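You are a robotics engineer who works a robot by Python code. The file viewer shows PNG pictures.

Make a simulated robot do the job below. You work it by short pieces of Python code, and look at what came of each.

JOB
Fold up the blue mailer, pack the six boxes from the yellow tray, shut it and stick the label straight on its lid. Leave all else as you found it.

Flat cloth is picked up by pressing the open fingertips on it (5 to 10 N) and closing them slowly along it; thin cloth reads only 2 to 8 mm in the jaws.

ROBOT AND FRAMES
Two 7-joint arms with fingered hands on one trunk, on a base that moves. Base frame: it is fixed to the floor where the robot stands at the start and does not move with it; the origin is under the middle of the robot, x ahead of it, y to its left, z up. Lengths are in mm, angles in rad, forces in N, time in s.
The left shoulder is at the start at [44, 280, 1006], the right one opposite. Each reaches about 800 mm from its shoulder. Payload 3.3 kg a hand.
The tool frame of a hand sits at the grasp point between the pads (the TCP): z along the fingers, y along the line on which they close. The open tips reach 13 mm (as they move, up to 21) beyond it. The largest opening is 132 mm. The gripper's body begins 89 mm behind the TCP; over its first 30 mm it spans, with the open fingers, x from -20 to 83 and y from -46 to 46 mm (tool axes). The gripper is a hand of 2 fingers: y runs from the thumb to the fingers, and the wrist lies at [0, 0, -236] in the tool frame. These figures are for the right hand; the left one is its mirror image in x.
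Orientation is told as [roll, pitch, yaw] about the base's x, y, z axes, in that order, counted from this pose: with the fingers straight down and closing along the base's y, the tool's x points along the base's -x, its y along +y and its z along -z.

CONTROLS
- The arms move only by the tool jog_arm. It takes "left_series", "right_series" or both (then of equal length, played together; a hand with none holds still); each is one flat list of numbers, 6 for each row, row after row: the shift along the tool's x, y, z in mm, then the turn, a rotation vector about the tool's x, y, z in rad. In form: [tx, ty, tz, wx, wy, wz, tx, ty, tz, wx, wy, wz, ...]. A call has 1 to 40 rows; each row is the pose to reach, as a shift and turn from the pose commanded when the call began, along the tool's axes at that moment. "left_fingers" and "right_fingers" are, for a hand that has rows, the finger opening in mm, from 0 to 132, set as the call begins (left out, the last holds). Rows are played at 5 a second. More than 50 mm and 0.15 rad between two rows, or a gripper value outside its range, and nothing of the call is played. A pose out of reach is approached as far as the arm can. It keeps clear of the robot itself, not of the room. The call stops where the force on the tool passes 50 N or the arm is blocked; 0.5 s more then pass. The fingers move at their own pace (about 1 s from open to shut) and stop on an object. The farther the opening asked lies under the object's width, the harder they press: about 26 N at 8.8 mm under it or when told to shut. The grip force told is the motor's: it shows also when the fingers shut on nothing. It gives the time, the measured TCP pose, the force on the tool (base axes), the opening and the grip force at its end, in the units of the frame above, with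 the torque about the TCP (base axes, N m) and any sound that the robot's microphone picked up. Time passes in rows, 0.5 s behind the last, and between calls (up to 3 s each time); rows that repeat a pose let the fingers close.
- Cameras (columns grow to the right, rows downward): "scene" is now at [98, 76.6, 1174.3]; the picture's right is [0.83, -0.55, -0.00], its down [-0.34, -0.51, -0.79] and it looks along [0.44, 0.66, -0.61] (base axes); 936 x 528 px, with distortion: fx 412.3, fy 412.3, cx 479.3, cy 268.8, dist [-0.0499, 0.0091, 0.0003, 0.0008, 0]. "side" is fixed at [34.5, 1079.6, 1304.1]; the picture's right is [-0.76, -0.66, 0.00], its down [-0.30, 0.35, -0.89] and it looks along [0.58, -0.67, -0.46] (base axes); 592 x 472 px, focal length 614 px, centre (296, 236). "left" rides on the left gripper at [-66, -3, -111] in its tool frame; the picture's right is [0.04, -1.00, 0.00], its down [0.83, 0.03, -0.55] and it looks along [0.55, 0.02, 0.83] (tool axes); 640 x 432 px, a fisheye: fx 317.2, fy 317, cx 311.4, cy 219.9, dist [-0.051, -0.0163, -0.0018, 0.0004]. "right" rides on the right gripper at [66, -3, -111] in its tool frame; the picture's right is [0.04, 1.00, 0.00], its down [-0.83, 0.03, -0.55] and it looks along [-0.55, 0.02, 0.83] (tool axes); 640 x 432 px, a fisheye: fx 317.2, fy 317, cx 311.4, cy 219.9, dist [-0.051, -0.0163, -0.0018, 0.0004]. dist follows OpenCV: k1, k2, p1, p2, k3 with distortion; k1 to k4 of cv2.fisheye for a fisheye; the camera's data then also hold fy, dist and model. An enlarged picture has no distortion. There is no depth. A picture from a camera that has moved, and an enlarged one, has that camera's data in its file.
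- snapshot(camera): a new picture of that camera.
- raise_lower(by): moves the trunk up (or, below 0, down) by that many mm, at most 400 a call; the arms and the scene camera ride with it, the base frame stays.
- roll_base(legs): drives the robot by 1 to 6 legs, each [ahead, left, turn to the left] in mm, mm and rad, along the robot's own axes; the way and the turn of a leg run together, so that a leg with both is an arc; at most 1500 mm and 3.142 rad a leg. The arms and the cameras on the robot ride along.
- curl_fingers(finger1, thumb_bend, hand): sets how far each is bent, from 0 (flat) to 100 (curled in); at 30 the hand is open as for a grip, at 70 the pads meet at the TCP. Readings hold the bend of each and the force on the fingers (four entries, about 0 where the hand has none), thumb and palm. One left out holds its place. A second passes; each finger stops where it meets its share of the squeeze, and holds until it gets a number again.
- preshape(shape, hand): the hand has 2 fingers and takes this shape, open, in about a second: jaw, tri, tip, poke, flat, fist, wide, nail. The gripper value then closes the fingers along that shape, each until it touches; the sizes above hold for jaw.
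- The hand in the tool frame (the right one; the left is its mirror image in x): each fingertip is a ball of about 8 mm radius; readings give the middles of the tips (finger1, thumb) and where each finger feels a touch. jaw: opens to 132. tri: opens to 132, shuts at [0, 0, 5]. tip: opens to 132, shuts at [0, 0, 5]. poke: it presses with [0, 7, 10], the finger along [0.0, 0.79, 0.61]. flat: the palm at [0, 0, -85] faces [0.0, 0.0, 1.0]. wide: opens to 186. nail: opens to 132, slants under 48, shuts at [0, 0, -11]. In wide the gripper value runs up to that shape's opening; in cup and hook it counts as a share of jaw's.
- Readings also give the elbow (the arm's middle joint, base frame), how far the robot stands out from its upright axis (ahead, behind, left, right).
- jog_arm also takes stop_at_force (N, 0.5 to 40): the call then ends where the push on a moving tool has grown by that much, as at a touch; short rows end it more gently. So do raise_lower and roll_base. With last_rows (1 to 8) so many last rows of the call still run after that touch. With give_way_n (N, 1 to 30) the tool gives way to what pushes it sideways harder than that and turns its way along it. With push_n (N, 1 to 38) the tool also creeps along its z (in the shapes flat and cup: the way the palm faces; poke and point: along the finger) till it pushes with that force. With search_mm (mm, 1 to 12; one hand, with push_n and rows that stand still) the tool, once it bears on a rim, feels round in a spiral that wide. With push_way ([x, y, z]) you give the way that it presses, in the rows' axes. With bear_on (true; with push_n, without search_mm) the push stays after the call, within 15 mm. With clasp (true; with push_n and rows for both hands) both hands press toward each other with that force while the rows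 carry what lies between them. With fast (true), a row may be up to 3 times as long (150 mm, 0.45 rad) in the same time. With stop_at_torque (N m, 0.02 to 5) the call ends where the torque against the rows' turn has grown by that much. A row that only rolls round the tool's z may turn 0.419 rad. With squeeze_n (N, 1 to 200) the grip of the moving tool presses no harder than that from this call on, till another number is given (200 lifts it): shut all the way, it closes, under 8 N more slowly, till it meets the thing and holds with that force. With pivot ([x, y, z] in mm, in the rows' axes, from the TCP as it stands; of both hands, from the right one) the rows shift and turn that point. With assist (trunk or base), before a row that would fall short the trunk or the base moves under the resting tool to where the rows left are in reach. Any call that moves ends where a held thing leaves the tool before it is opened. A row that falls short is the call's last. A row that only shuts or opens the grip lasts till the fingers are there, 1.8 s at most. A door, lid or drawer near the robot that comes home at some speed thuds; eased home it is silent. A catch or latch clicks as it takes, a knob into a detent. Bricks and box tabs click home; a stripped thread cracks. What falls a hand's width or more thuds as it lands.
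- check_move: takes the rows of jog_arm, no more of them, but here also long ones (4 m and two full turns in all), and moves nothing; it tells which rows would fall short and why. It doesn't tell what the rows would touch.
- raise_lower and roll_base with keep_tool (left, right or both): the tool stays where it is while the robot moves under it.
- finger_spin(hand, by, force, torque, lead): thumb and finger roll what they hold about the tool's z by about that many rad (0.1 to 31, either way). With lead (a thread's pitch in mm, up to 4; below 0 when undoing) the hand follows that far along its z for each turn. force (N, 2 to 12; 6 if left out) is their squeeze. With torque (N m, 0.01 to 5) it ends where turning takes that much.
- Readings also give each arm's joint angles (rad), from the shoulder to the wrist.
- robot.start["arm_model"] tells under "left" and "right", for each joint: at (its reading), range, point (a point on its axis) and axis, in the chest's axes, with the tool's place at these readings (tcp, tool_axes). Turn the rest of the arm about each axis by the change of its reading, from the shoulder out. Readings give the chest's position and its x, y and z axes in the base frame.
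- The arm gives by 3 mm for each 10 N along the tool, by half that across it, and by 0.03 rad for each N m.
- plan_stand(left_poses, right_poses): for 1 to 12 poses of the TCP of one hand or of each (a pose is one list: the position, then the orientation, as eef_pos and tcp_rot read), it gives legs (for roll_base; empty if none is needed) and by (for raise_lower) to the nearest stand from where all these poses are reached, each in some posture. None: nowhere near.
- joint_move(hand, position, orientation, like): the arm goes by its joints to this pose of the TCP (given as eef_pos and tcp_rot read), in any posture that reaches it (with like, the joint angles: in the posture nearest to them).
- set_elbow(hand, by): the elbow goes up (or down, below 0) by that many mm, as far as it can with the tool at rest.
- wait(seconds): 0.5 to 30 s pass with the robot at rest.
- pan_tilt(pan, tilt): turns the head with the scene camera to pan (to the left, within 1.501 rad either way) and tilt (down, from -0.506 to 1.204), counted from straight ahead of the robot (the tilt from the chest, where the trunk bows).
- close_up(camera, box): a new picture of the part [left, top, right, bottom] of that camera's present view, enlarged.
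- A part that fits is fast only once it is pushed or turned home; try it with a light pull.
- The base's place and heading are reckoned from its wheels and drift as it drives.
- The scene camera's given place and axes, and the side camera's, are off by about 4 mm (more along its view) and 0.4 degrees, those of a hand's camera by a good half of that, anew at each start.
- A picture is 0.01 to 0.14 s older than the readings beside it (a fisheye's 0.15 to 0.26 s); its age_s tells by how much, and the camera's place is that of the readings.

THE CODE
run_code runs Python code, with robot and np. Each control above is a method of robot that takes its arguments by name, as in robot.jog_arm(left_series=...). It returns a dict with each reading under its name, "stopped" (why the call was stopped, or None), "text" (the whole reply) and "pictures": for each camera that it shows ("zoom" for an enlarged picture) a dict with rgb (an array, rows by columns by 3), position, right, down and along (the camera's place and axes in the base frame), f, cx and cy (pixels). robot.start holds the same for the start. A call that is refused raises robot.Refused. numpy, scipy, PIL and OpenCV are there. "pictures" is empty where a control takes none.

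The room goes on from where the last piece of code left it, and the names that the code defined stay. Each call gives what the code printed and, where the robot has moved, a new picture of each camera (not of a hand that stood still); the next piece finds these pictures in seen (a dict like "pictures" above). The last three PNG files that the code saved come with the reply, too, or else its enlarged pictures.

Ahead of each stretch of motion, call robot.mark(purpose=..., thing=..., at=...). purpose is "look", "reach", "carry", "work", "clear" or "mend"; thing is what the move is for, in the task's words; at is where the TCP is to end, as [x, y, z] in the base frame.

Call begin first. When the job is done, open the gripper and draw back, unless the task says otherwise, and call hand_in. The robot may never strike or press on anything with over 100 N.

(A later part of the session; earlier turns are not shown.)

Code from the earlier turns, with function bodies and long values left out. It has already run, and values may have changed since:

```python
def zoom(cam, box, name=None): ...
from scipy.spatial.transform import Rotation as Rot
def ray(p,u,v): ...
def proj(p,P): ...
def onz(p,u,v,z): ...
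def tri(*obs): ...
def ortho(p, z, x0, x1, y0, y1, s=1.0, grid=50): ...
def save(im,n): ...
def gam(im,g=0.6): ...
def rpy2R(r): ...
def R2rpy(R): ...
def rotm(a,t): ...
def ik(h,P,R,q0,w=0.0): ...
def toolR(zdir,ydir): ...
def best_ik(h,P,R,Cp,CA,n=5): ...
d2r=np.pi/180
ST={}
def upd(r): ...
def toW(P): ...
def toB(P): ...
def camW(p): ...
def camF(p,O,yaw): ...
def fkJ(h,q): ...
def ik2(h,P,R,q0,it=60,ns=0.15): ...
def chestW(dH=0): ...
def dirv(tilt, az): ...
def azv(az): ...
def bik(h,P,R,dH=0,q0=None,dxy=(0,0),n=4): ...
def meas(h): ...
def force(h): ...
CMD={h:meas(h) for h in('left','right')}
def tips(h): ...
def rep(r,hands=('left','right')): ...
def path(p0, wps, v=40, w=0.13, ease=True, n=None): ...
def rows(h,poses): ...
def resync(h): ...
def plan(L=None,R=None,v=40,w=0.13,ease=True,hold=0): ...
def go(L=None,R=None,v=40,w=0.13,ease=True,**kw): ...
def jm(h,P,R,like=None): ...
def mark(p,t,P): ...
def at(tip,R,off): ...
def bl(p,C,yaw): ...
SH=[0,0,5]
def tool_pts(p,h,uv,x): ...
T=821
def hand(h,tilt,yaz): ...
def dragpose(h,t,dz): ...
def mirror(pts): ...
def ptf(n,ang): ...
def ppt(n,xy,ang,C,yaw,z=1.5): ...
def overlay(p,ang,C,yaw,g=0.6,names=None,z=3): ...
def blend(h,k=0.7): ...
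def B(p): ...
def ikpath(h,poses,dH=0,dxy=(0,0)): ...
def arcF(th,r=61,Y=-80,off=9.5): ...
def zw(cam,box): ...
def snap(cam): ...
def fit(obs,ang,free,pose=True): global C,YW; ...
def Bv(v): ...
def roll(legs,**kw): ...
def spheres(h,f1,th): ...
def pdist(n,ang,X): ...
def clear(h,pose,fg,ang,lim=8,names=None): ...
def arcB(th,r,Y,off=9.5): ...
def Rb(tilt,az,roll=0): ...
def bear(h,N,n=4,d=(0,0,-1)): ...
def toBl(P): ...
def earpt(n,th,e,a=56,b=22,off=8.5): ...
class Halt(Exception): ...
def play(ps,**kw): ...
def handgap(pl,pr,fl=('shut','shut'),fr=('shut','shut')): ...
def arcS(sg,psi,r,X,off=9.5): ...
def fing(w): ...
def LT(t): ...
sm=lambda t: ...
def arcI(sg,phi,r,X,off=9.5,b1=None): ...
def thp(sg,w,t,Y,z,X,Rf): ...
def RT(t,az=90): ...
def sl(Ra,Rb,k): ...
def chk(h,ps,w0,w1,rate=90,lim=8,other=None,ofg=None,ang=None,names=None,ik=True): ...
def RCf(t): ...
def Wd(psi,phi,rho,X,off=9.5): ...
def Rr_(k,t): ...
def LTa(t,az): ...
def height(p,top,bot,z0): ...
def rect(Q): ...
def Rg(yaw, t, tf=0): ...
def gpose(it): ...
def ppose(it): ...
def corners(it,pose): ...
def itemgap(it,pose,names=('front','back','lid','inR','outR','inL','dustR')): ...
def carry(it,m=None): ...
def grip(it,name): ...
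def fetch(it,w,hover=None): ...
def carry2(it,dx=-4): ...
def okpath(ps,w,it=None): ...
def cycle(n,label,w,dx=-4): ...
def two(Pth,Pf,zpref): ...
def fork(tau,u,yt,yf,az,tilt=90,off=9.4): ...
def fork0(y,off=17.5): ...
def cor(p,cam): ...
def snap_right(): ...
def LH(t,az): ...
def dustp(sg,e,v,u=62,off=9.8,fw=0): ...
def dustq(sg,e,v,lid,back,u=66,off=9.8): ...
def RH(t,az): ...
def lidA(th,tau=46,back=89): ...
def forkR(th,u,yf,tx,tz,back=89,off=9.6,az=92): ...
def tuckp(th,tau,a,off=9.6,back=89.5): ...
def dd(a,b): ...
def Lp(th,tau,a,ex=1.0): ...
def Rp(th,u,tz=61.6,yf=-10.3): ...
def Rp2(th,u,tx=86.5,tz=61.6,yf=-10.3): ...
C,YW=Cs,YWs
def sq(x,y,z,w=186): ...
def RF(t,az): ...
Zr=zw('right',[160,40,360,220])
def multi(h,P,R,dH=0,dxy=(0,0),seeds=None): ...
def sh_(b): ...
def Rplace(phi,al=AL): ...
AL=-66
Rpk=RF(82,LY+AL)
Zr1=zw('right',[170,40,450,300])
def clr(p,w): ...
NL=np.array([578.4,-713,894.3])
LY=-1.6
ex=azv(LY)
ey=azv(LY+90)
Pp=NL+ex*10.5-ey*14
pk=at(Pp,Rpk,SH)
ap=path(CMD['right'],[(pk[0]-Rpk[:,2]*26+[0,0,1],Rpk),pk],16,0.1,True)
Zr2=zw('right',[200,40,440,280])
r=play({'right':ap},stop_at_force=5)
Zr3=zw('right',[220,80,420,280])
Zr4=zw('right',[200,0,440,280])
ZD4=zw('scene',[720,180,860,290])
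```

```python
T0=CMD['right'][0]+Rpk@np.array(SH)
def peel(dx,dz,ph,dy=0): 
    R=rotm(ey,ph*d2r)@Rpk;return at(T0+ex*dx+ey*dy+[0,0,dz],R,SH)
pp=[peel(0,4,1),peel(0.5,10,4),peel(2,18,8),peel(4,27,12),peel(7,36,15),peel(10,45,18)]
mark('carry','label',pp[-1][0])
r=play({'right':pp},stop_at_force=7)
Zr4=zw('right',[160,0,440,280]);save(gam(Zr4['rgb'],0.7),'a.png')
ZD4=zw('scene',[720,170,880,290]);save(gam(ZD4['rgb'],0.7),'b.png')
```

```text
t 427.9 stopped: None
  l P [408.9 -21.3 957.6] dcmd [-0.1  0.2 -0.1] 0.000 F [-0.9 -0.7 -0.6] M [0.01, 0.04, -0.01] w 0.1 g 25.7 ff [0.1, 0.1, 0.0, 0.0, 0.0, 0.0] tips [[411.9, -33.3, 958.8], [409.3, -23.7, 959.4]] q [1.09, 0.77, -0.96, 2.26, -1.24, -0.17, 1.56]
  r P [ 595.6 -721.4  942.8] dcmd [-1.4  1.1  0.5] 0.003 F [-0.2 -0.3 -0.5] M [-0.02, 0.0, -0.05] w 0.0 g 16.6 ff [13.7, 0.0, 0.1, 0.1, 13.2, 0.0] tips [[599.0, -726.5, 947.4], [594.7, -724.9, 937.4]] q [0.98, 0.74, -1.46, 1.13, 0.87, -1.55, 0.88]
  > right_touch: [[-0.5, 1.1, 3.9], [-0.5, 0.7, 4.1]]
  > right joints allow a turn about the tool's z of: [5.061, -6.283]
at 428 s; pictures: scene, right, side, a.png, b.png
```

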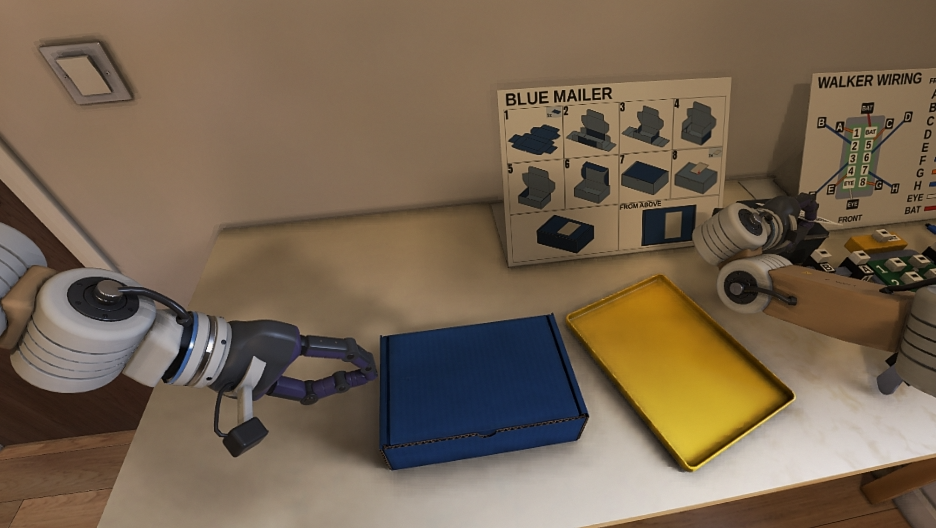

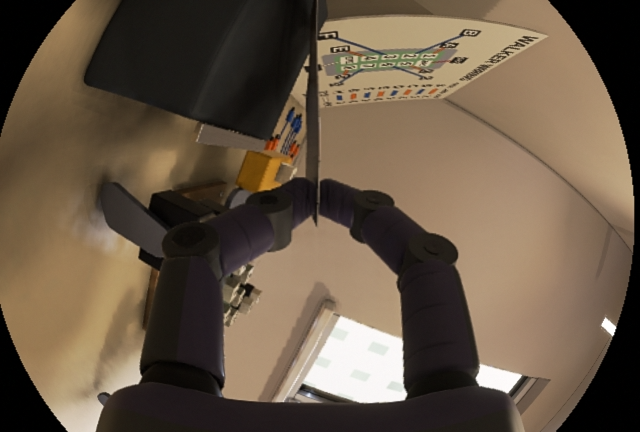

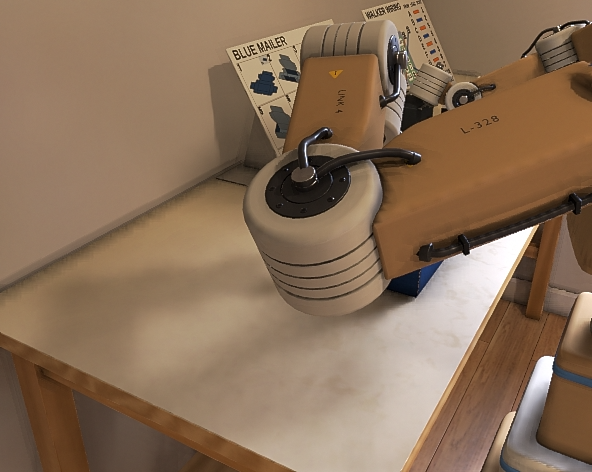

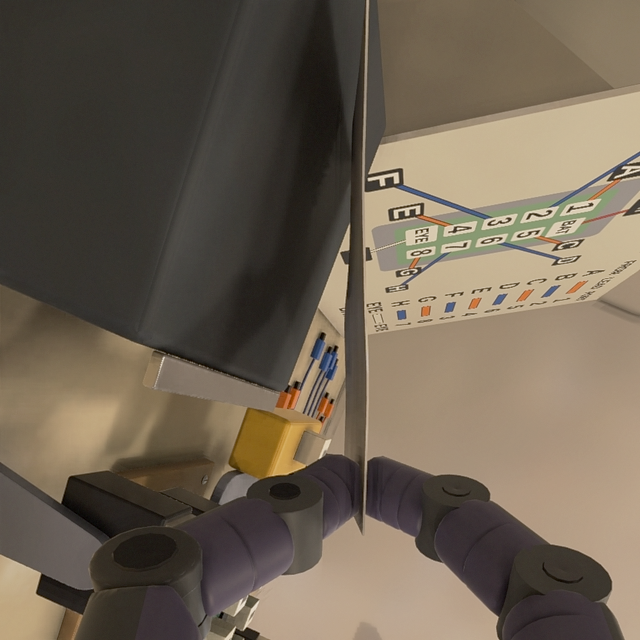

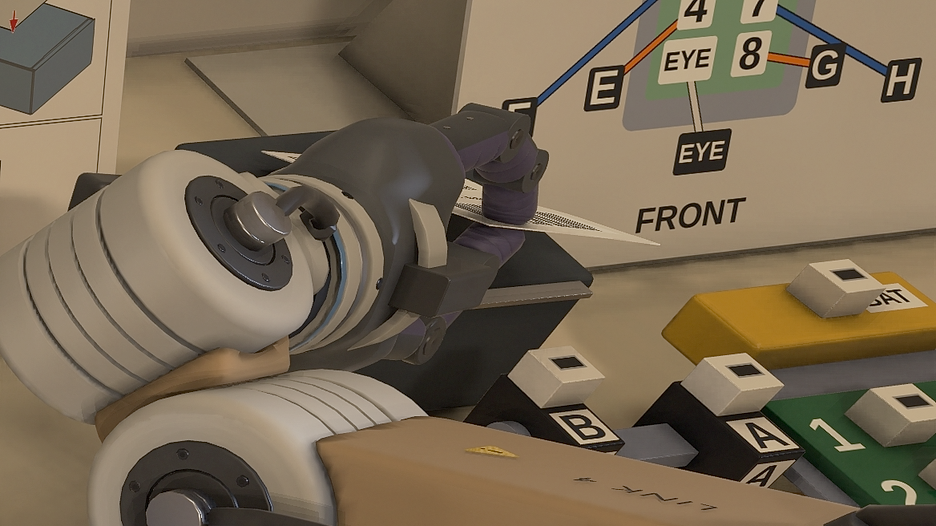

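```python
def Rlab(yaw,phi,roll_=0): return rotm([0,0,1],yaw*d2r)@rotm([0,1,0],phi*d2r)@rotm([1,0,0],roll_*d2r)
RHL=RF(90,AL)   # hand in label axes
def lab_pose(tip,yaw,phi,roll_=0): return at(tip,Rlab(yaw,phi,roll_)@RHL,SH)
Rl,Rt=Rplace(25,AL);far=B([-56.5,-16,76]);tipP=far+Rl@np.array([-(114-10.5),38-14,0])
lift=[peel(12,55,19),peel(12,68,20),peel(9,80,20,4)]
wp=[lab_pose([555,-665,1000],18,22,4),lab_pose([500,-520,1015],78,22,6),lab_pose([478,-340,1005],145,23,3),lab_pose(tipP+[0,0,32],YW+180,25)]
tr=path(lift[-1],wp,45,0.135,True)
ikpath('right',(lift+tr)[::2]+[tr[-1]]);print(len(tr))
print(robot.check_move(right_series=rows('right',lift+tr))['text'])
for p in tr[::2]:
    Rl_=p[1]@RHL.T;t_=p[0]+p[1]@np.array(SH)
    Q=np.array([t_+Rl_@np.array(v) for v in [(104,14,0),(104,-62,0),(-10,-62,0)]]);print(Q.round().tolist())
```

```text
[ 599. -723.  952.] [1.02, 0.75, -1.44, 1.16, 0.68, -1.57, 1.0] e 0.0 m 0.44 elb [ 288. -574. 1083.] wr [ 527. -506. 1014.]
   [ 596. -718.  977.] [1.08, 0.82, -1.45, 1.28, 0.56, -1.65, 1.06] e 0.0 m 0.36 elb [ 285. -588. 1101.] wr [ 525. -502. 1040.]
   [ 576. -695.  989.] [1.17, 0.99, -1.64, 1.62, 0.42, -1.69, 1.26] e 0.0 m 0.32 elb [ 259. -623. 1130.] wr [ 474. -490. 1047.]
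   [ 549. -656. 1002.] [1.42, 1.17, -1.9, 1.99, -0.15, -1.64, 1.82] e 0.0 m 0.37 elb [ 227. -653. 1174.] wr [ 397. -482. 1052.]
   [ 530. -621. 1008.] [1.75, 1.15, -2.16, 2.18, -1.0, -1.55, 2.65] e 0.0 m 0.33 elb [ 233. -652. 1212.] wr [ 340. -491. 1060.]
   [ 515. -586. 1012.] [1.97, 0.9, -2.57, 2.31, -1.47, -1.63, 3.0] e 79.4 m 0.00 elb [ 280. -614. 1256.] wr [ 304. -500. 1070.]
   [ 503. -552. 1015.] [2.0, 0.84, -2.57, 2.41, -1.47, -1.81, 3.0] e 108.0 m 0.00 elb [ 291. -601. 1267.] wr [ 295. -483. 1083.]
   [ 495. -517. 1016.] [2.04, 0.81, -2.57, 2.47, -1.47, -1.98, 3.0] e 147.8 m 0.00 elb [ 293. -596. 1276.] wr [ 289. -476. 1093.]
   [ 489. -482. 1016.] [2.05, 0.68, -2.57, 2.48, -1.47, -2.01, 3.0] e 173.1 m 0.00 elb [ 314. -567. 1289.] wr [ 297. -458. 1100.]
   [ 485. -446. 1014.] [2.05, 0.5, -2.57, 2.46, -1.47, -2.01, 3.0] e 198.6 m 0.00 elb [ 338. -522. 1301.] wr [ 309. -433. 1103.]
   [ 481. -409. 1011.] [2.04, 0.29, -2.57, 2.43, -1.47, -2.01, 3.0] e 224.8 m 0.00 elb [ 358. -464. 1308.] wr [ 318. -399. 1103.]
   [ 478. -368. 1008.] [2.03, 0.05, -2.57, 2.39, -1.47, -2.01, 3.0] e 251.0 m 0.00 elb [ 366. -394. 1310.] wr [ 323. -359. 1098.]
   [ 476. -321. 1003.] [2.03, -0.22, -2.57, 2.33, -1.47, -2.01, 3.0] e 277.8 m 0.00 elb [ 357. -318. 1304.] wr [ 319. -311. 1089.]
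   [ 474. -265.  991.] [2.07, -0.4, -2.57, 2.23, -1.47, -2.01, 3.0] e 305.8 m 0.00 elb [ 335. -268. 1307.] wr [ 324. -272. 1089.]
   [ 472. -208.  976.] [2.17, -0.4, -2.57, 2.13, -1.47, -2.01, 3.0] e 347.9 m 0.00 elb [ 325. -268. 1330.] wr [ 352. -260. 1113.]
   [ 472. -197.  974.] [2.19, -0.4, -2.57, 2.11, -1.47, -2.01, 3.0] e 358.6 m 0.00 elb [ 322. -268. 1334.] wr [ 357. -258. 1118.]
27
right hand would fall short: row 29 (row 29: the arm would meet the robot's body; short by 21.0 mm and 4.712 rad; another posture of the arm reaches the last pose; with assist the robot looks for a place from which the rows are in reach)
right fingertips at the last pose, as now bent (base frame): [[523.0, 283.0, 977.0], [528.0, 283.0, 967.0]]
[[688.0, -701.0, 940.0], [685.0, -776.0, 932.0], [580.0, -778.0, 977.0]]
[[655.0, -644.0, 958.0], [669.0, -719.0, 952.0], [566.0, -742.0, 995.0]]
[[623.0, -585.0, 966.0], [656.0, -653.0, 961.0], [562.0, -701.0, 1003.0]]
[[589.0, -530.0, 971.0], [638.0, -588.0, 965.0], [560.0, -659.0, 1008.0]]
[[554.0, -482.0, 975.0], [616.0, -525.0, 968.0], [559.0, -614.0, 1011.0]]
[[519.0, -438.0, 977.0], [590.0, -464.0, 970.0], [558.0, -565.0, 1013.0]]
[[488.0, -400.0, 977.0], [563.0, -407.0, 970.0], [557.0, -513.0, 1013.0]]
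[[458.0, -369.0, 976.0], [533.0, -357.0, 970.0], [554.0, -461.0, 1013.0]]
[[432.0, -344.0, 973.0], [501.0, -313.0, 968.0], [547.0, -408.0, 1011.0]]
[[409.0, -321.0, 970.0], [468.0, -273.0, 965.0], [536.0, -354.0, 1009.0]]
[[392.0, -297.0, 965.0], [437.0, -236.0, 961.0], [522.0, -297.0, 1006.0]]
[[380.0, -268.0, 956.0], [409.0, -197.0, 954.0], [506.0, -235.0, 999.0]]
[[376.0, -231.0, 939.0], [385.0, -156.0, 939.0], [488.0, -168.0, 986.0]]
[[376.0, -208.0, 929.0], [374.0, -132.0, 929.0], [478.0, -130.0, 977.0]]
at 428 s; pictures: scene, side
```

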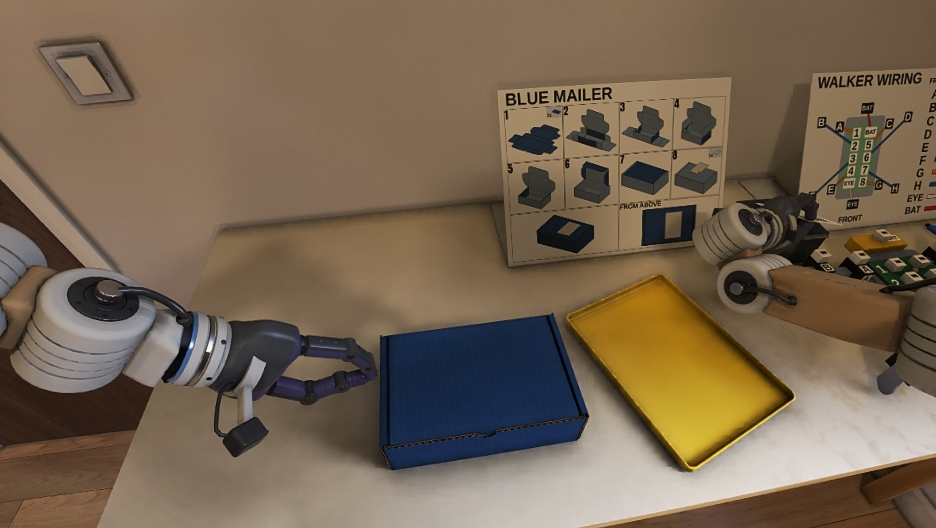

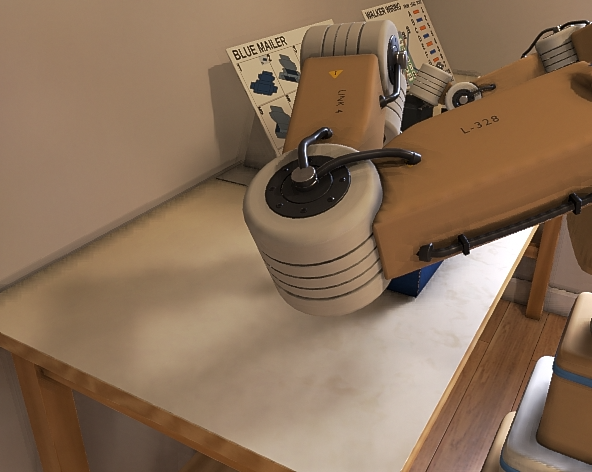

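```python
wp=[lab_pose([575,-705,992],25,18,10),lab_pose([560,-655,1003],68,15,14),lab_pose([535,-480,1005],118,18,12),lab_pose([495,-300,998],157,22,5),lab_pose(tipP+[0,0,32],YW+180,25)]
tr=path(lift[-1],wp,45,0.135,True)
ikpath('right',(lift+tr));print(len(tr))
print(robot.check_move(right_series=rows('right',lift+tr))['text'])
for p in tr[::2]:
    Rl_=p[1]@RHL.T;t_=p[0]+p[1]@np.array(SH)
    Q=np.array([t_+Rl_@np.array(v) for v in [(104,14,0),(104,-62,0),(-10,-62,0)]]);print(Q.round().tolist(),(p[0]+p[1]@[68,0,-112]).round())
```

```text
[ 599. -723.  952.] [1.02, 0.75, -1.44, 1.16, 0.68, -1.57, 1.0] e 0.0 m 0.44 elb [ 288. -574. 1083.] wr [ 527. -506. 1014.]
   [ 599. -723.  965.] [1.05, 0.79, -1.43, 1.22, 0.57, -1.61, 1.06] e 0.0 m 0.40 elb [ 286. -582. 1093.] wr [ 528. -506. 1028.]
   [ 596. -718.  977.] [1.08, 0.82, -1.44, 1.29, 0.48, -1.65, 1.12] e 0.0 m 0.36 elb [ 284. -590. 1102.] wr [ 525. -502. 1040.]
   [ 593. -717.  979.] [1.07, 0.88, -1.43, 1.38, 0.42, -1.64, 1.18] e 0.0 m 0.37 elb [ 273. -602. 1107.] wr [ 512. -504. 1043.]
   [ 587. -714.  983.] [1.06, 0.99, -1.44, 1.54, 0.38, -1.59, 1.24] e 0.0 m 0.42 elb [ 251. -623. 1116.] wr [ 484. -512. 1048.]
   [ 579. -709.  988.] [1.05, 1.11, -1.46, 1.7, 0.36, -1.49, 1.28] e 0.0 m 0.51 elb [ 225. -644. 1129.] wr [ 450. -523. 1054.]
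   [ 573. -704.  992.] [1.05, 1.22, -1.51, 1.82, 0.4, -1.37, 1.29] e 0.0 m 0.64 elb [ 200. -659. 1142.] wr [ 420. -536. 1058.]
   [ 569. -698.  995.] [0.97, 1.32, -1.45, 1.89, 0.39, -1.21, 1.28] e 0.0 m 0.62 elb [ 174. -671. 1151.] wr [ 396. -553. 1062.]
   [ 566. -692.  998.] [0.89, 1.42, -1.38, 1.95, 0.31, -1.04, 1.33] e 0.0 m 0.57 elb [ 150. -679. 1164.] wr [ 375. -571. 1067.]
   [ 563. -685. 1000.] [0.85, 1.5, -1.34, 1.97, 0.28, -0.86, 1.36] e 0.0 m 0.55 elb [ 131. -684. 1178.] wr [ 359. -590. 1072.]
   [ 561. -676. 1002.] [0.81, 1.57, -1.32, 1.96, 0.26, -0.67, 1.38] e 0.0 m 0.55 elb [ 116. -687. 1192.] wr [ 346. -610. 1075.]
   [ 558. -667. 1004.] [0.77, 1.62, -1.31, 1.94, 0.26, -0.47, 1.39] e 0.0 m 0.57 elb [ 106. -688. 1202.] wr [ 337. -630. 1078.]
   [ 556. -656. 1005.] [0.75, 1.65, -1.3, 1.9, 0.26, -0.28, 1.39] e 0.0 m 0.61 elb [  99. -688. 1209.] wr [ 332. -649. 1080.]
   [ 552. -641. 1005.] [0.72, 1.67, -1.29, 1.86, 0.27, -0.11, 1.35] e 0.0 m 0.65 elb [  97. -688. 1212.] wr [ 329. -662. 1079.]
   [ 549. -621. 1005.] [0.71, 1.67, -1.27, 1.83, 0.27, 0.04, 1.31] e 0.0 m 0.68 elb [  98. -688. 1212.] wr [ 330. -670. 1079.]
   [ 546. -596. 1006.] [0.7, 1.65, -1.25, 1.81, 0.24, 0.17, 1.27] e 0.0 m 0.71 elb [ 101. -688. 1210.] wr [ 335. -673. 1079.]
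   [ 543. -568. 1006.] [0.7, 1.63, -1.21, 1.79, 0.19, 0.28, 1.21] e 0.0 m 0.72 elb [ 106. -688. 1205.] wr [ 343. -671. 1078.]
   [ 540. -539. 1006.] [0.7, 1.59, -1.17, 1.77, 0.11, 0.39, 1.15] e 0.0 m 0.74 elb [ 113. -687. 1198.] wr [ 354. -666. 1078.]
   [ 536. -509. 1006.] [0.72, 1.55, -1.12, 1.75, 0.01, 0.48, 1.08] e 0.0 m 0.76 elb [ 122. -686. 1189.] wr [ 368. -659. 1079.]
   [ 531. -481. 1007.] [0.75, 1.49, -1.08, 1.72, -0.12, 0.57, 1.0] e 0.0 m 0.79 elb [ 135. -683. 1178.] wr [ 383. -650. 1078.]
   [ 526. -451. 1006.] [0.79, 1.42, -1.07, 1.69, -0.22, 0.65, 0.9] e 0.0 m 0.83 elb [ 150. -679. 1166.] wr [ 399. -639. 1074.]
   [ 520. -420. 1005.] [0.85, 1.34, -1.08, 1.65, -0.33, 0.72, 0.81] e 0.0 m 0.86 elb [ 168. -673. 1154.] wr [ 416. -622. 1069.]
   [ 513. -387. 1004.] [0.93, 1.26, -1.12, 1.62, -0.42, 0.78, 0.71] e 0.0 m 0.90 elb [ 189. -664. 1145.] wr [ 435. -602. 1064.]
   [ 506. -354. 1002.] [1.02, 1.17, -1.2, 1.57, -0.5, 0.84, 0.63] e 0.0 m 0.94 elb [ 214. -653. 1140.] wr [ 454. -578. 1059.]
   [ 499. -322. 1000.] [1.13, 1.07, -1.32, 1.52, -0.54, 0.9, 0.55] e 0.0 m 0.93 elb [ 241. -638. 1139.] wr [ 475. -551. 1055.]
   [ 492. -291.  998.] [1.22, 0.96, -1.44, 1.44, -0.55, 0.98, 0.49] e 0.0 m 0.91 elb [ 270. -618. 1141.] wr [ 496. -522. 1049.]
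   [ 486. -261.  992.] [1.29, 0.83, -1.56, 1.34, -0.54, 1.08, 0.44] e 0.0 m 0.93 elb [ 299. -592. 1142.] wr [ 518. -490. 1040.]
   [ 479. -231.  984.] [1.34, 0.69, -1.67, 1.22, -0.51, 1.19, 0.38] e 0.0 m 0.82 elb [ 326. -558. 1143.] wr [ 540. -455. 1028.]
   [ 474. -207.  977.] [1.37, 0.56, -1.77, 1.1, -0.46, 1.29, 0.36] e 0.0 m 0.72 elb [ 346. -526. 1143.] wr [ 556. -425. 1018.]
   [ 472. -197.  974.] [1.38, 0.5, -1.82, 1.04, -0.42, 1.34, 0.37] e 0.0 m 0.67 elb [ 353. -511. 1142.] wr [ 563. -411. 1014.]
27
right hand would fall short: row 29 (row 29: the arm would meet the robot's body; short by 20.0 mm and 4.73 rad; another posture of the arm reaches the last pose; with assist the robot looks for a place from which the rows are in reach)
right fingertips at the last pose, as now bent (base frame): [[523.0, 283.0, 977.0], [528.0, 283.0, 967.0]]
[[691.0, -706.0, 939.0], [689.0, -782.0, 930.0], [583.0, -783.0, 974.0]] [ 613. -588.  989.]
[[674.0, -675.0, 953.0], [689.0, -749.0, 942.0], [585.0, -776.0, 981.0]] [ 569. -579. 1002.]
[[653.0, -640.0, 964.0], [686.0, -707.0, 951.0], [592.0, -761.0, 986.0]] [ 526. -576. 1013.]
[[629.0, -606.0, 971.0], [678.0, -662.0, 956.0], [601.0, -739.0, 989.0]] [ 491. -578. 1021.]
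[[602.0, -574.0, 977.0], [663.0, -615.0, 960.0], [608.0, -710.0, 991.0]] [ 461. -583. 1028.]
[[571.0, -539.0, 979.0], [641.0, -563.0, 962.0], [612.0, -669.0, 992.0]] [ 437. -584. 1030.]
[[538.0, -493.0, 978.0], [612.0, -499.0, 962.0], [611.0, -608.0, 994.0]] [ 420. -571. 1029.]
[[506.0, -442.0, 977.0], [579.0, -429.0, 962.0], [606.0, -535.0, 995.0]] [ 411. -547. 1028.]
[[475.0, -396.0, 976.0], [542.0, -365.0, 961.0], [594.0, -460.0, 996.0]] [ 408. -521. 1027.]
[[445.0, -352.0, 972.0], [503.0, -304.0, 961.0], [576.0, -383.0, 998.0]] [ 410. -490. 1019.]
[[417.0, -307.0, 966.0], [462.0, -246.0, 958.0], [551.0, -305.0, 998.0]] [ 417. -450. 1011.]
[[396.0, -266.0, 958.0], [424.0, -196.0, 953.0], [523.0, -232.0, 996.0]] [ 430. -406. 1000.]
[[382.0, -229.0, 942.0], [391.0, -154.0, 940.0], [495.0, -166.0, 986.0]] [ 448. -358.  980.]
[[376.0, -208.0, 929.0], [374.0, -132.0, 929.0], [478.0, -130.0, 977.0]] [ 459. -327.  967.]
at 428 s; pictures: scene, side
```

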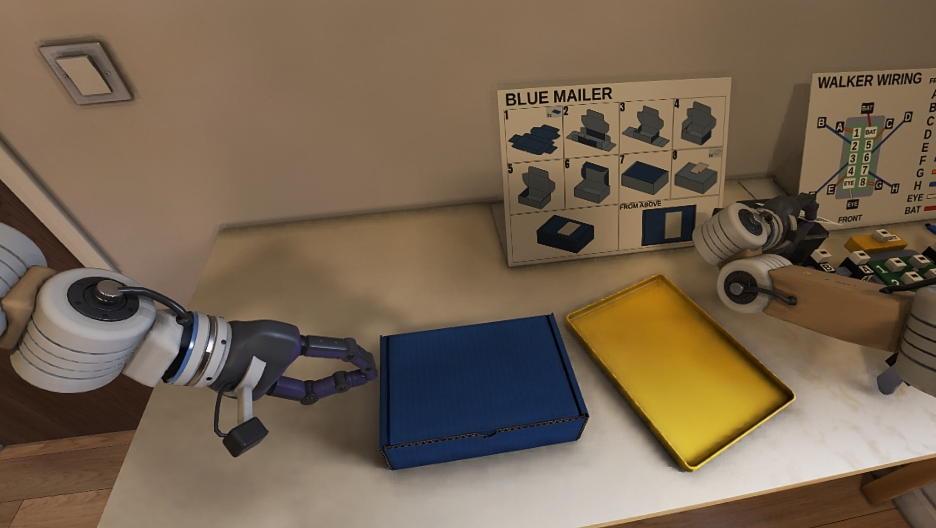

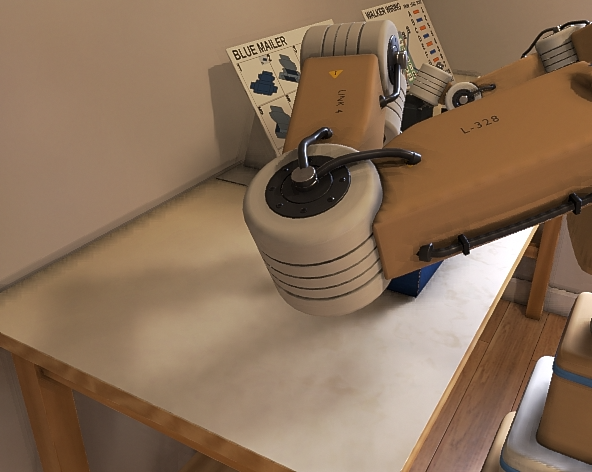

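```python
r=play({'right':lift},stop_at_force=7)
Zr4=zw('right',[160,0,440,280]);save(gam(Zr4['rgb'],0.7),'a.png')
ZD4=zw('scene',[720,150,880,290]);save(gam(ZD4['rgb'],0.7),'b.png')
```

```text
t 429.8 stopped: None
  l P [408.9 -21.3 957.6] dcmd [0. 0. 0.] 0.000 F [-1.   1.1 -0.5] M [-0.04, 0.02, 0.02] w 0.1 g 26.4 ff [0.1, 0.1, 0.1, 0.1, 0.1, 0.1] tips [[411.9, -33.3, 958.8], [409.3, -23.7, 959.4]] q [1.09, 0.77, -0.96, 2.26, -1.24, -0.17, 1.56]
  r P [ 593.8 -716.9  977.9] dcmd [-2.4  1.6  0.5] 0.005 F [0.2 1.  0.1] M [0.02, -0.0, -0.04] w 0.0 g 15.8 ff [13.7, 0.0, 0.1, 0.0, 13.4, 0.0] tips [[597.3, -722.0, 982.4], [592.7, -720.4, 972.6]] q [1.08, 0.79, -1.53, 1.25, 0.88, -1.66, 0.82]
  > right_touch: [[-0.2, 0.9, 3.8], [-0.3, 1.0, 3.5]]
  > right joints allow a turn about the tool's z of: [2.967, -5.934]
at 430 s; pictures: scene, right, side, a.png, b.png
```

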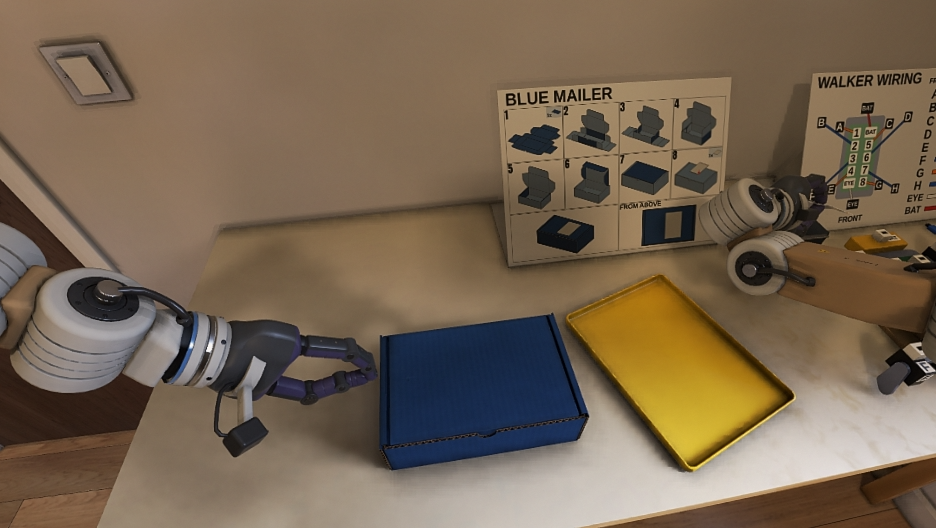

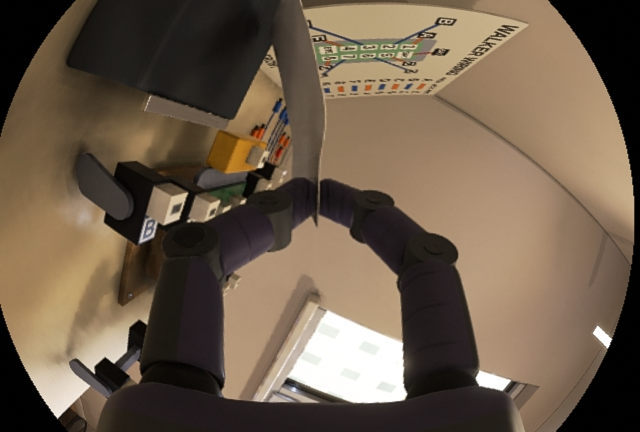

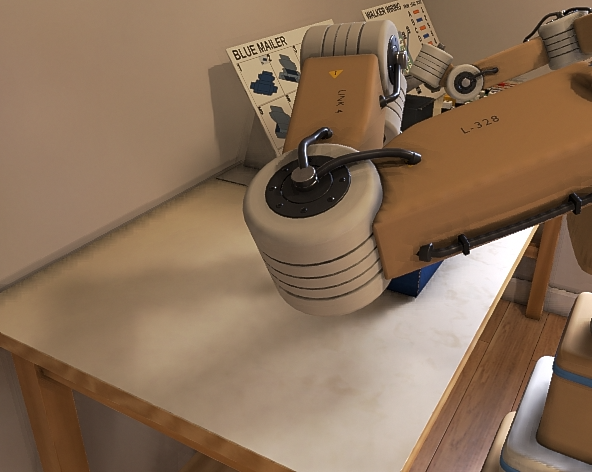

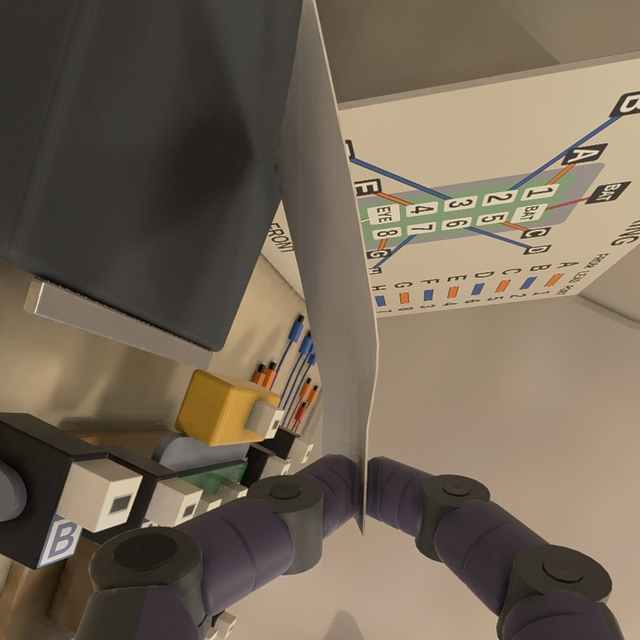

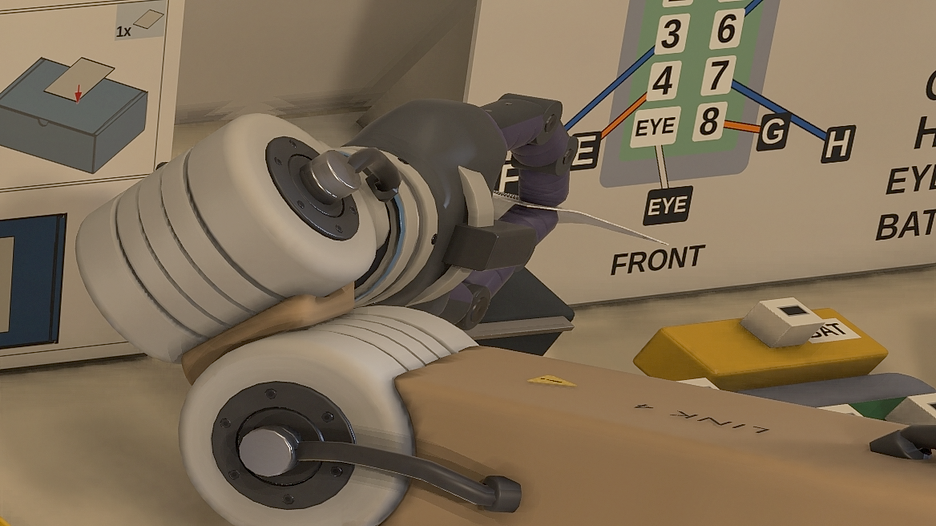

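```python
P,R=meas('right');tp=P+R@np.array([0,1,4])
def onsph(p,u,v,c_,r_):
    o,d=ray(p,u,v);b=(c_-o)@d;q=b*b-((c_-o)@(c_-o)-r_*r_);return [o+d*(b+sg*np.sqrt(max(q,0))) for sg in(-1,1)]
for r_ in (115,119,121): print(r_,np.round(onsph(Zr4,278,170,tp,r_)))
Zr5=snap('right');print(np.round(onsph(Zr4,306,0,tp,103)))
print(onz(Zr4,278,170,894))
Zr5=zw('right',[220,0,360,110]);save(gam(Zr5['rgb'],0.55),'a.png')
```

```text
115 [[ 623. -609.  976.]
 [ 671. -770.  907.]]
119 [[ 622. -605.  978.]
 [ 673. -775.  905.]]
121 [[ 621. -602.  979.]
 [ 673. -777.  904.]]
[[ 639. -628.  966.]
 [ 684. -709.  926.]]
[ 680.3 -801.   894. ]
at 430 s; pictures: a.png
```

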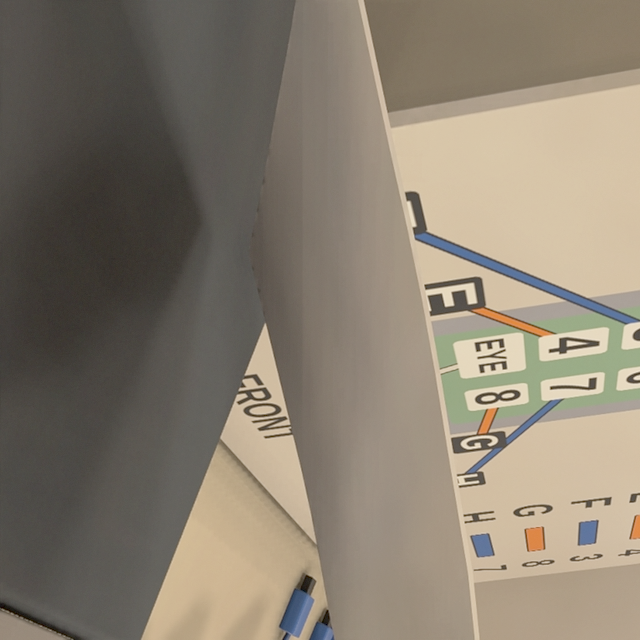

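```python
def rows(h,poses):
    P0,R0_=CMD[h];o=[];pv=np.zeros(3)
    for P,R in poses:
        v=Rot.from_matrix(R0_.T@R).as_rotvec();n=np.linalg.norm(v)
        if n>1e-6:
            v2=v-2*np.pi*v/n
            if np.linalg.norm(v2-pv)<np.linalg.norm(v-pv): v=v2
        pv=v;o+=list(R0_.T@(P-P0))+list(v)
    return [round(float(x),4) for x in o]
hov=lab_pose(B([34,-40,76+49+30]),YW+180,20,-8)
wp=[lab_pose([573,-702,1003],25,16,8),lab_pose([558,-655,1012],68,13,10),lab_pose([533,-480,1012],118,15,6),lab_pose([492,-300,1003],157,18,-2),hov]
tr=path(CMD['right'],wp,42,0.125,True)
t=robot.check_move(right_series=rows('right',tr))['text'];print(len(tr),t)
print(sh_(multi('right',hov[0]-[0,0,30],hov[1])))
if 'every row' in t:
    mark('carry','label',hov[0])
    play({'right':tr},hold=1)
    Zc=zw('scene',[370,270,620,480]);Zl=zw('left',[120,0,440,280]);Zr=snap('right')
    save(gam(Zc['rgb'],0.7),'a.png');save(gam(Zl['rgb'],0.7),'b.png')
```

```text
29 every row is in reach
right fingertips at the last pose, as now bent (base frame): [[520.0, 281.0, 980.0], [524.0, 283.0, 970.0]]
e0 m0.38 [ 1.2  0.3 -1.8  0.7  0.   1.6  0.6] elb[ 349. -468. 1089.]
t 436.7 stopped: None
  l P [409.5 -20.6 957.5] dcmd [ 0.5  0.9 -0.1] 0.000 F [0.3 0.1 0. ] M [0.02, -0.0, -0.02] w 0.1 g 26.0 ff [0.1, 0.0, 0.0, 0.0, 0.0, 0.1] tips [[412.6, -32.6, 958.7], [409.9, -23.0, 959.3]] q [1.09, 0.77, -0.96, 2.26, -1.24, -0.17, 1.56]
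  r P [ 469.1 -197.5  976.1] dcmd [ 0.3 -0.8  0. ] 0.005 F [-1.3  0.  -0.5] M [-0.03, -0.0, 0.02] w 0.0 g 15.8 ff [13.3, 0.0, 0.0, 0.0, 12.6, 0.0] tips [[465.2, -194.2, 981.8], [469.4, -192.7, 971.7]] q [1.29, 0.44, -1.8, 0.88, -0.28, 1.54, 0.46]
  > right_touch: [[0.4, 0.6, 5.1], [-0.3, 1.2, 3.8]]
  > right joints allow a turn about the tool's z of: [3.316, -4.712]
at 437 s; pictures: scene, right, side, a.png, b.png
```

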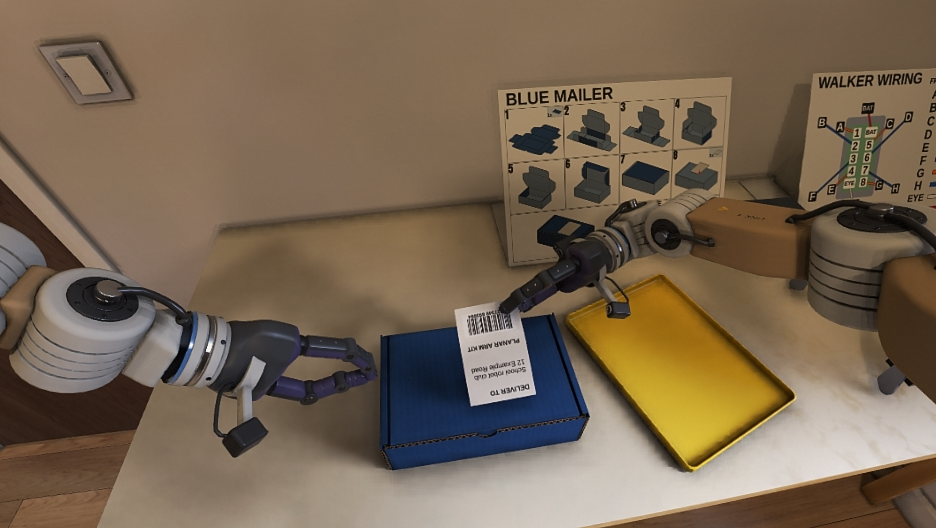

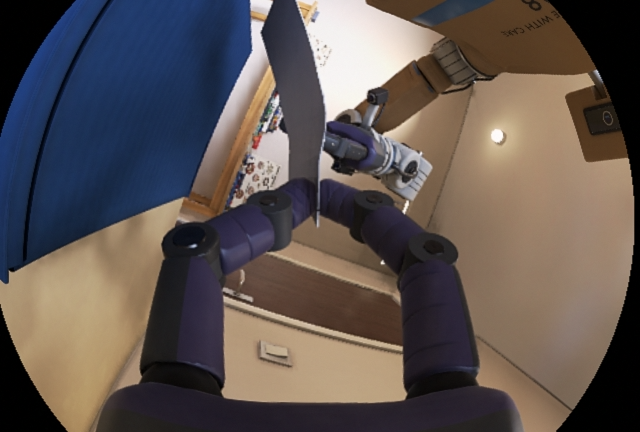

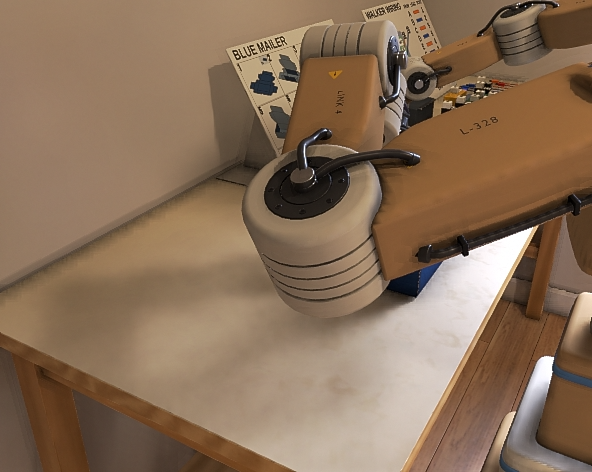

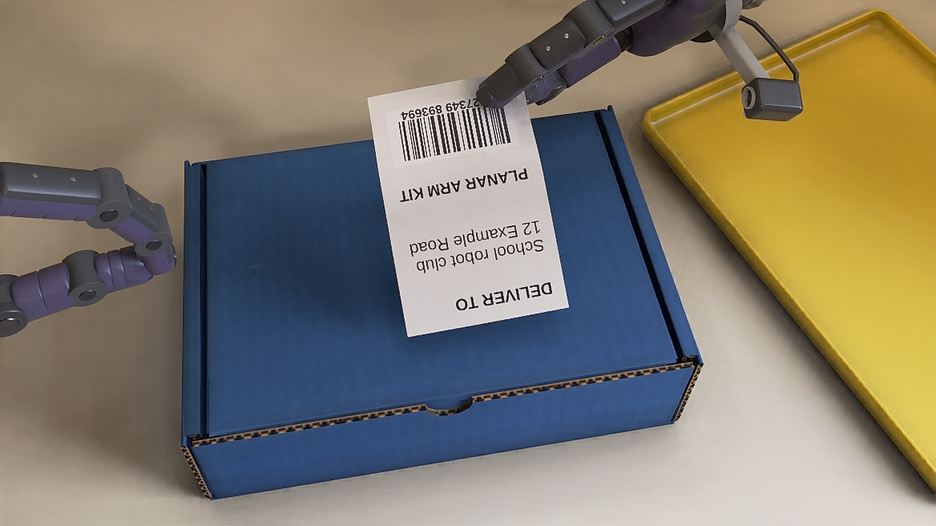

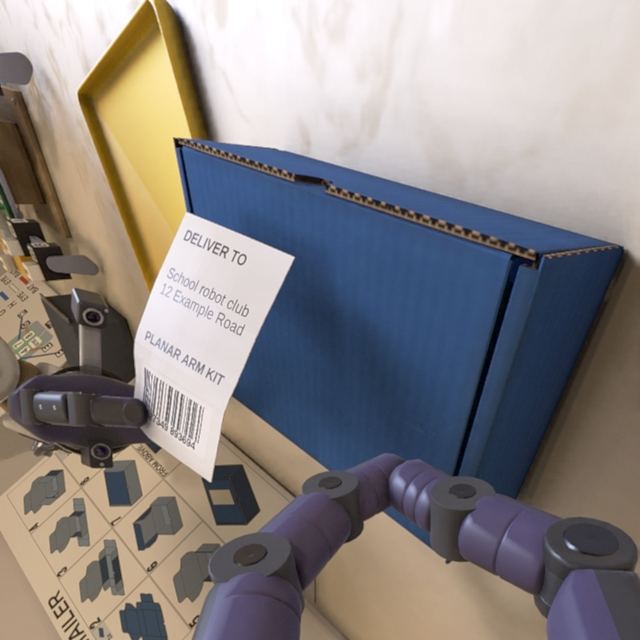

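```python
FLb,e1=tri((Zc,192,443),(Zl,537,258));FRb,e2=tri((Zc,694,365),(Zl,175,140));print(FLb,FRb,e1,e2,np.linalg.norm(FLb-FRb),np.degrees(np.arctan2(*(FLb-FRb)[[1,0]]))-90)
print(toBl(FLb),toBl(FRb))
Lc={k:tri((Zc,*a),(Zl,*b)) for k,a,b in [('FL',(408,337),(295,257)),('FR',(569,308),(187,212)),('BL',(368,98),(211,483))]}
for k,(X,e) in Lc.items(): print(k,toBl(X).round(1),e)
d_=Lc['FL'][0]-Lc['FR'][0];print(np.linalg.norm(d_),np.degrees(np.arctan2(d_[1],d_[0]))-90, np.linalg.norm(Lc['FL'][0]-Lc['BL'][0]))
for u in [(185,162),(612,106),(192,443),(694,365),(208,434),(206,164),(594,112),(677,361)]: print(u,toBl(onz(Zc,*u,T+75.5)).round(1))
Zr=zw('right',[200,0,400,240]);save(gam(Zr['rgb'],0.6),'a.png')
print(toBl(meas('right')[0]+meas('right')[1]@np.array([0,1,4.5])))
```

```text
[352.7 -36.  895. ] [ 354.6 -271.7  896. ] [0.4, 0.4] [1.3, 1.3] 235.66086304933629 0.4464446059021725
[-76.6 118.5  74. ] [ -79.6 -117.2   75. ]
FL [-53.4  16.   94.7] [0.2, 0.2]
FR [-56.  -59.4 103.4] [0.4, 0.4]
BL [ 42.2  20.  154.4] [0.4, 0.4]
75.97708779971295 -0.7488760427437455 112.82813816655202
(185, 162) [ 76.5 120.7  75.5]
(612, 106) [  74.3 -123.5   75.5]
(192, 443) [-77.7 118.3  75.5]
(694, 365) [ -81.3 -116.7   75.5]
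(208, 434) [-74.9 111.2  75.5]
(206, 164) [ 73.2 109.3  75.5]
(594, 112) [  71.8 -112.    75.5]
(677, 361) [ -78.  -109.4   75.5]
[ 34.2 -41.4 155.9]
at 437 s; pictures: a.png
```

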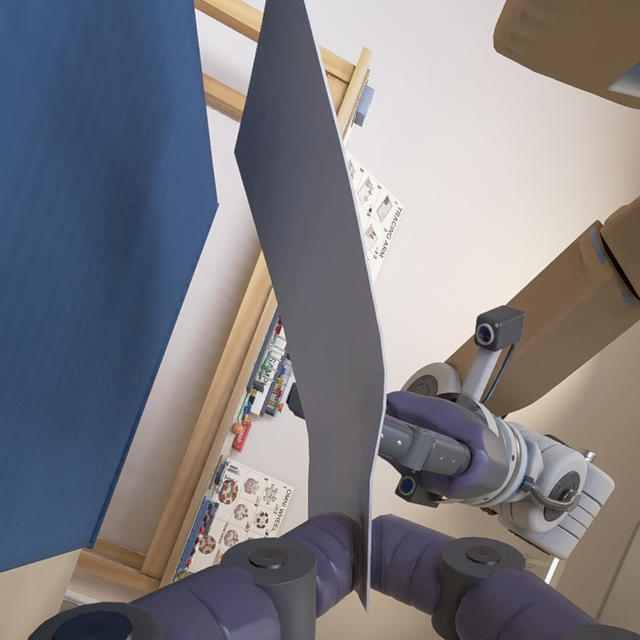

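```python
Cn=B([-1.0,-0.2,0])[:2];C=np.array(Cn);YW=0.45
Pm,Rm=meas('right');tp=Pm+Rm@np.array([0,1,4.5])
FL_,FR_,BL_=[Lc[k][0] for k in('FL','FR','BL')]
e_=(FL_-FR_)/np.linalg.norm(FL_-FR_);tg=Bv([0,1,0])
ax_=np.cross(e_,tg);dR=Rot.from_rotvec(ax_/np.linalg.norm(ax_)*np.arcsin(np.linalg.norm(ax_))*0.9).as_matrix()
mid=(FL_+FR_)/2;midn=tp+dR@(mid-tp)
def place(zedge,x=-58.5,y=-16): 
    sh=B([x,y,zedge])-midn;return (tp+sh+dR@(Pm-tp),dR@Rm),tp+sh
p1,t1=place(84);p2,t2=place(75.5)
print(Rot.from_matrix(dR).as_rotvec(degrees=True),toBl(t1),toBl(t2),[toBl(tp+dR@(X-tp)+t2-tp).round(1) for X in (FL_,FR_,BL_)])
A3=lidA(0,90,91);A3['front']=90
for dz in (0,-5,-8): print(clear('right',(p2[0]+[0,0,dz],p2[1]),(fing(0),fing(0)),A3,lim=14,names=['lid','outR','back']))
print(sh_(multi('right',*p2)),(p2[0]-p2[1][:,2]*236).round())
print(robot.check_move(right_series=rows('right',path(CMD['right'],[p1,p2],10,0.05)))['text'])
```

```text
[6.  0.  1.1] [ 31.1 -38.7 138.7] [ 31.1 -38.7 130.2] [array([-58.4,  22. ,  75.1]), array([-58.6, -54. ,  75.9]), array([ 37.1,  22.8, 135.1])]
{'th_0/lid': (5, 'o'), 'th_1/lid': (7, 'o'), 'body/lid': (12, 'o'), 'th_0/outR': (6, 'i'), 'body/outR': (5, 'o'), 'th_0/back': (5, 'o'), 'th_1/back': (10, 'i'), 'body/back': (8, 'o')}
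{'th_0/lid': (0, 'o'), 'th_1/lid': (2, 'o'), 'body/lid': (9, 'o'), 'th_0/outR': (2, 'i'), 'body/outR': (1, 'o'), 'th_0/back': (0, 'o'), 'th_1/back': (5, 'i'), 'body/back': (4, 'o')}
{'th_0/lid': (-3, 'o'), 'th_1/lid': (-1, 'o'), 'body/lid': (7, 'o'), 'th_0/outR': (0, 'i'), 'body/outR': (-1, 'o'), 'th_0/back': (-3, 'o'), 'th_1/back': (3, 'i'), 'body/back': (3, 'o')}
e0 m0.28 [ 1.1  0.3 -1.8  0.6 -0.   1.7  0.6] elb[ 348. -454. 1075.] [ 573. -404.  934.]
every row is in reach
right fingertips at the last pose, as now bent (base frame): [[516.0, 281.0, 955.0], [520.0, 284.0, 945.0]]
at 437 s; pictures: scene, side
```

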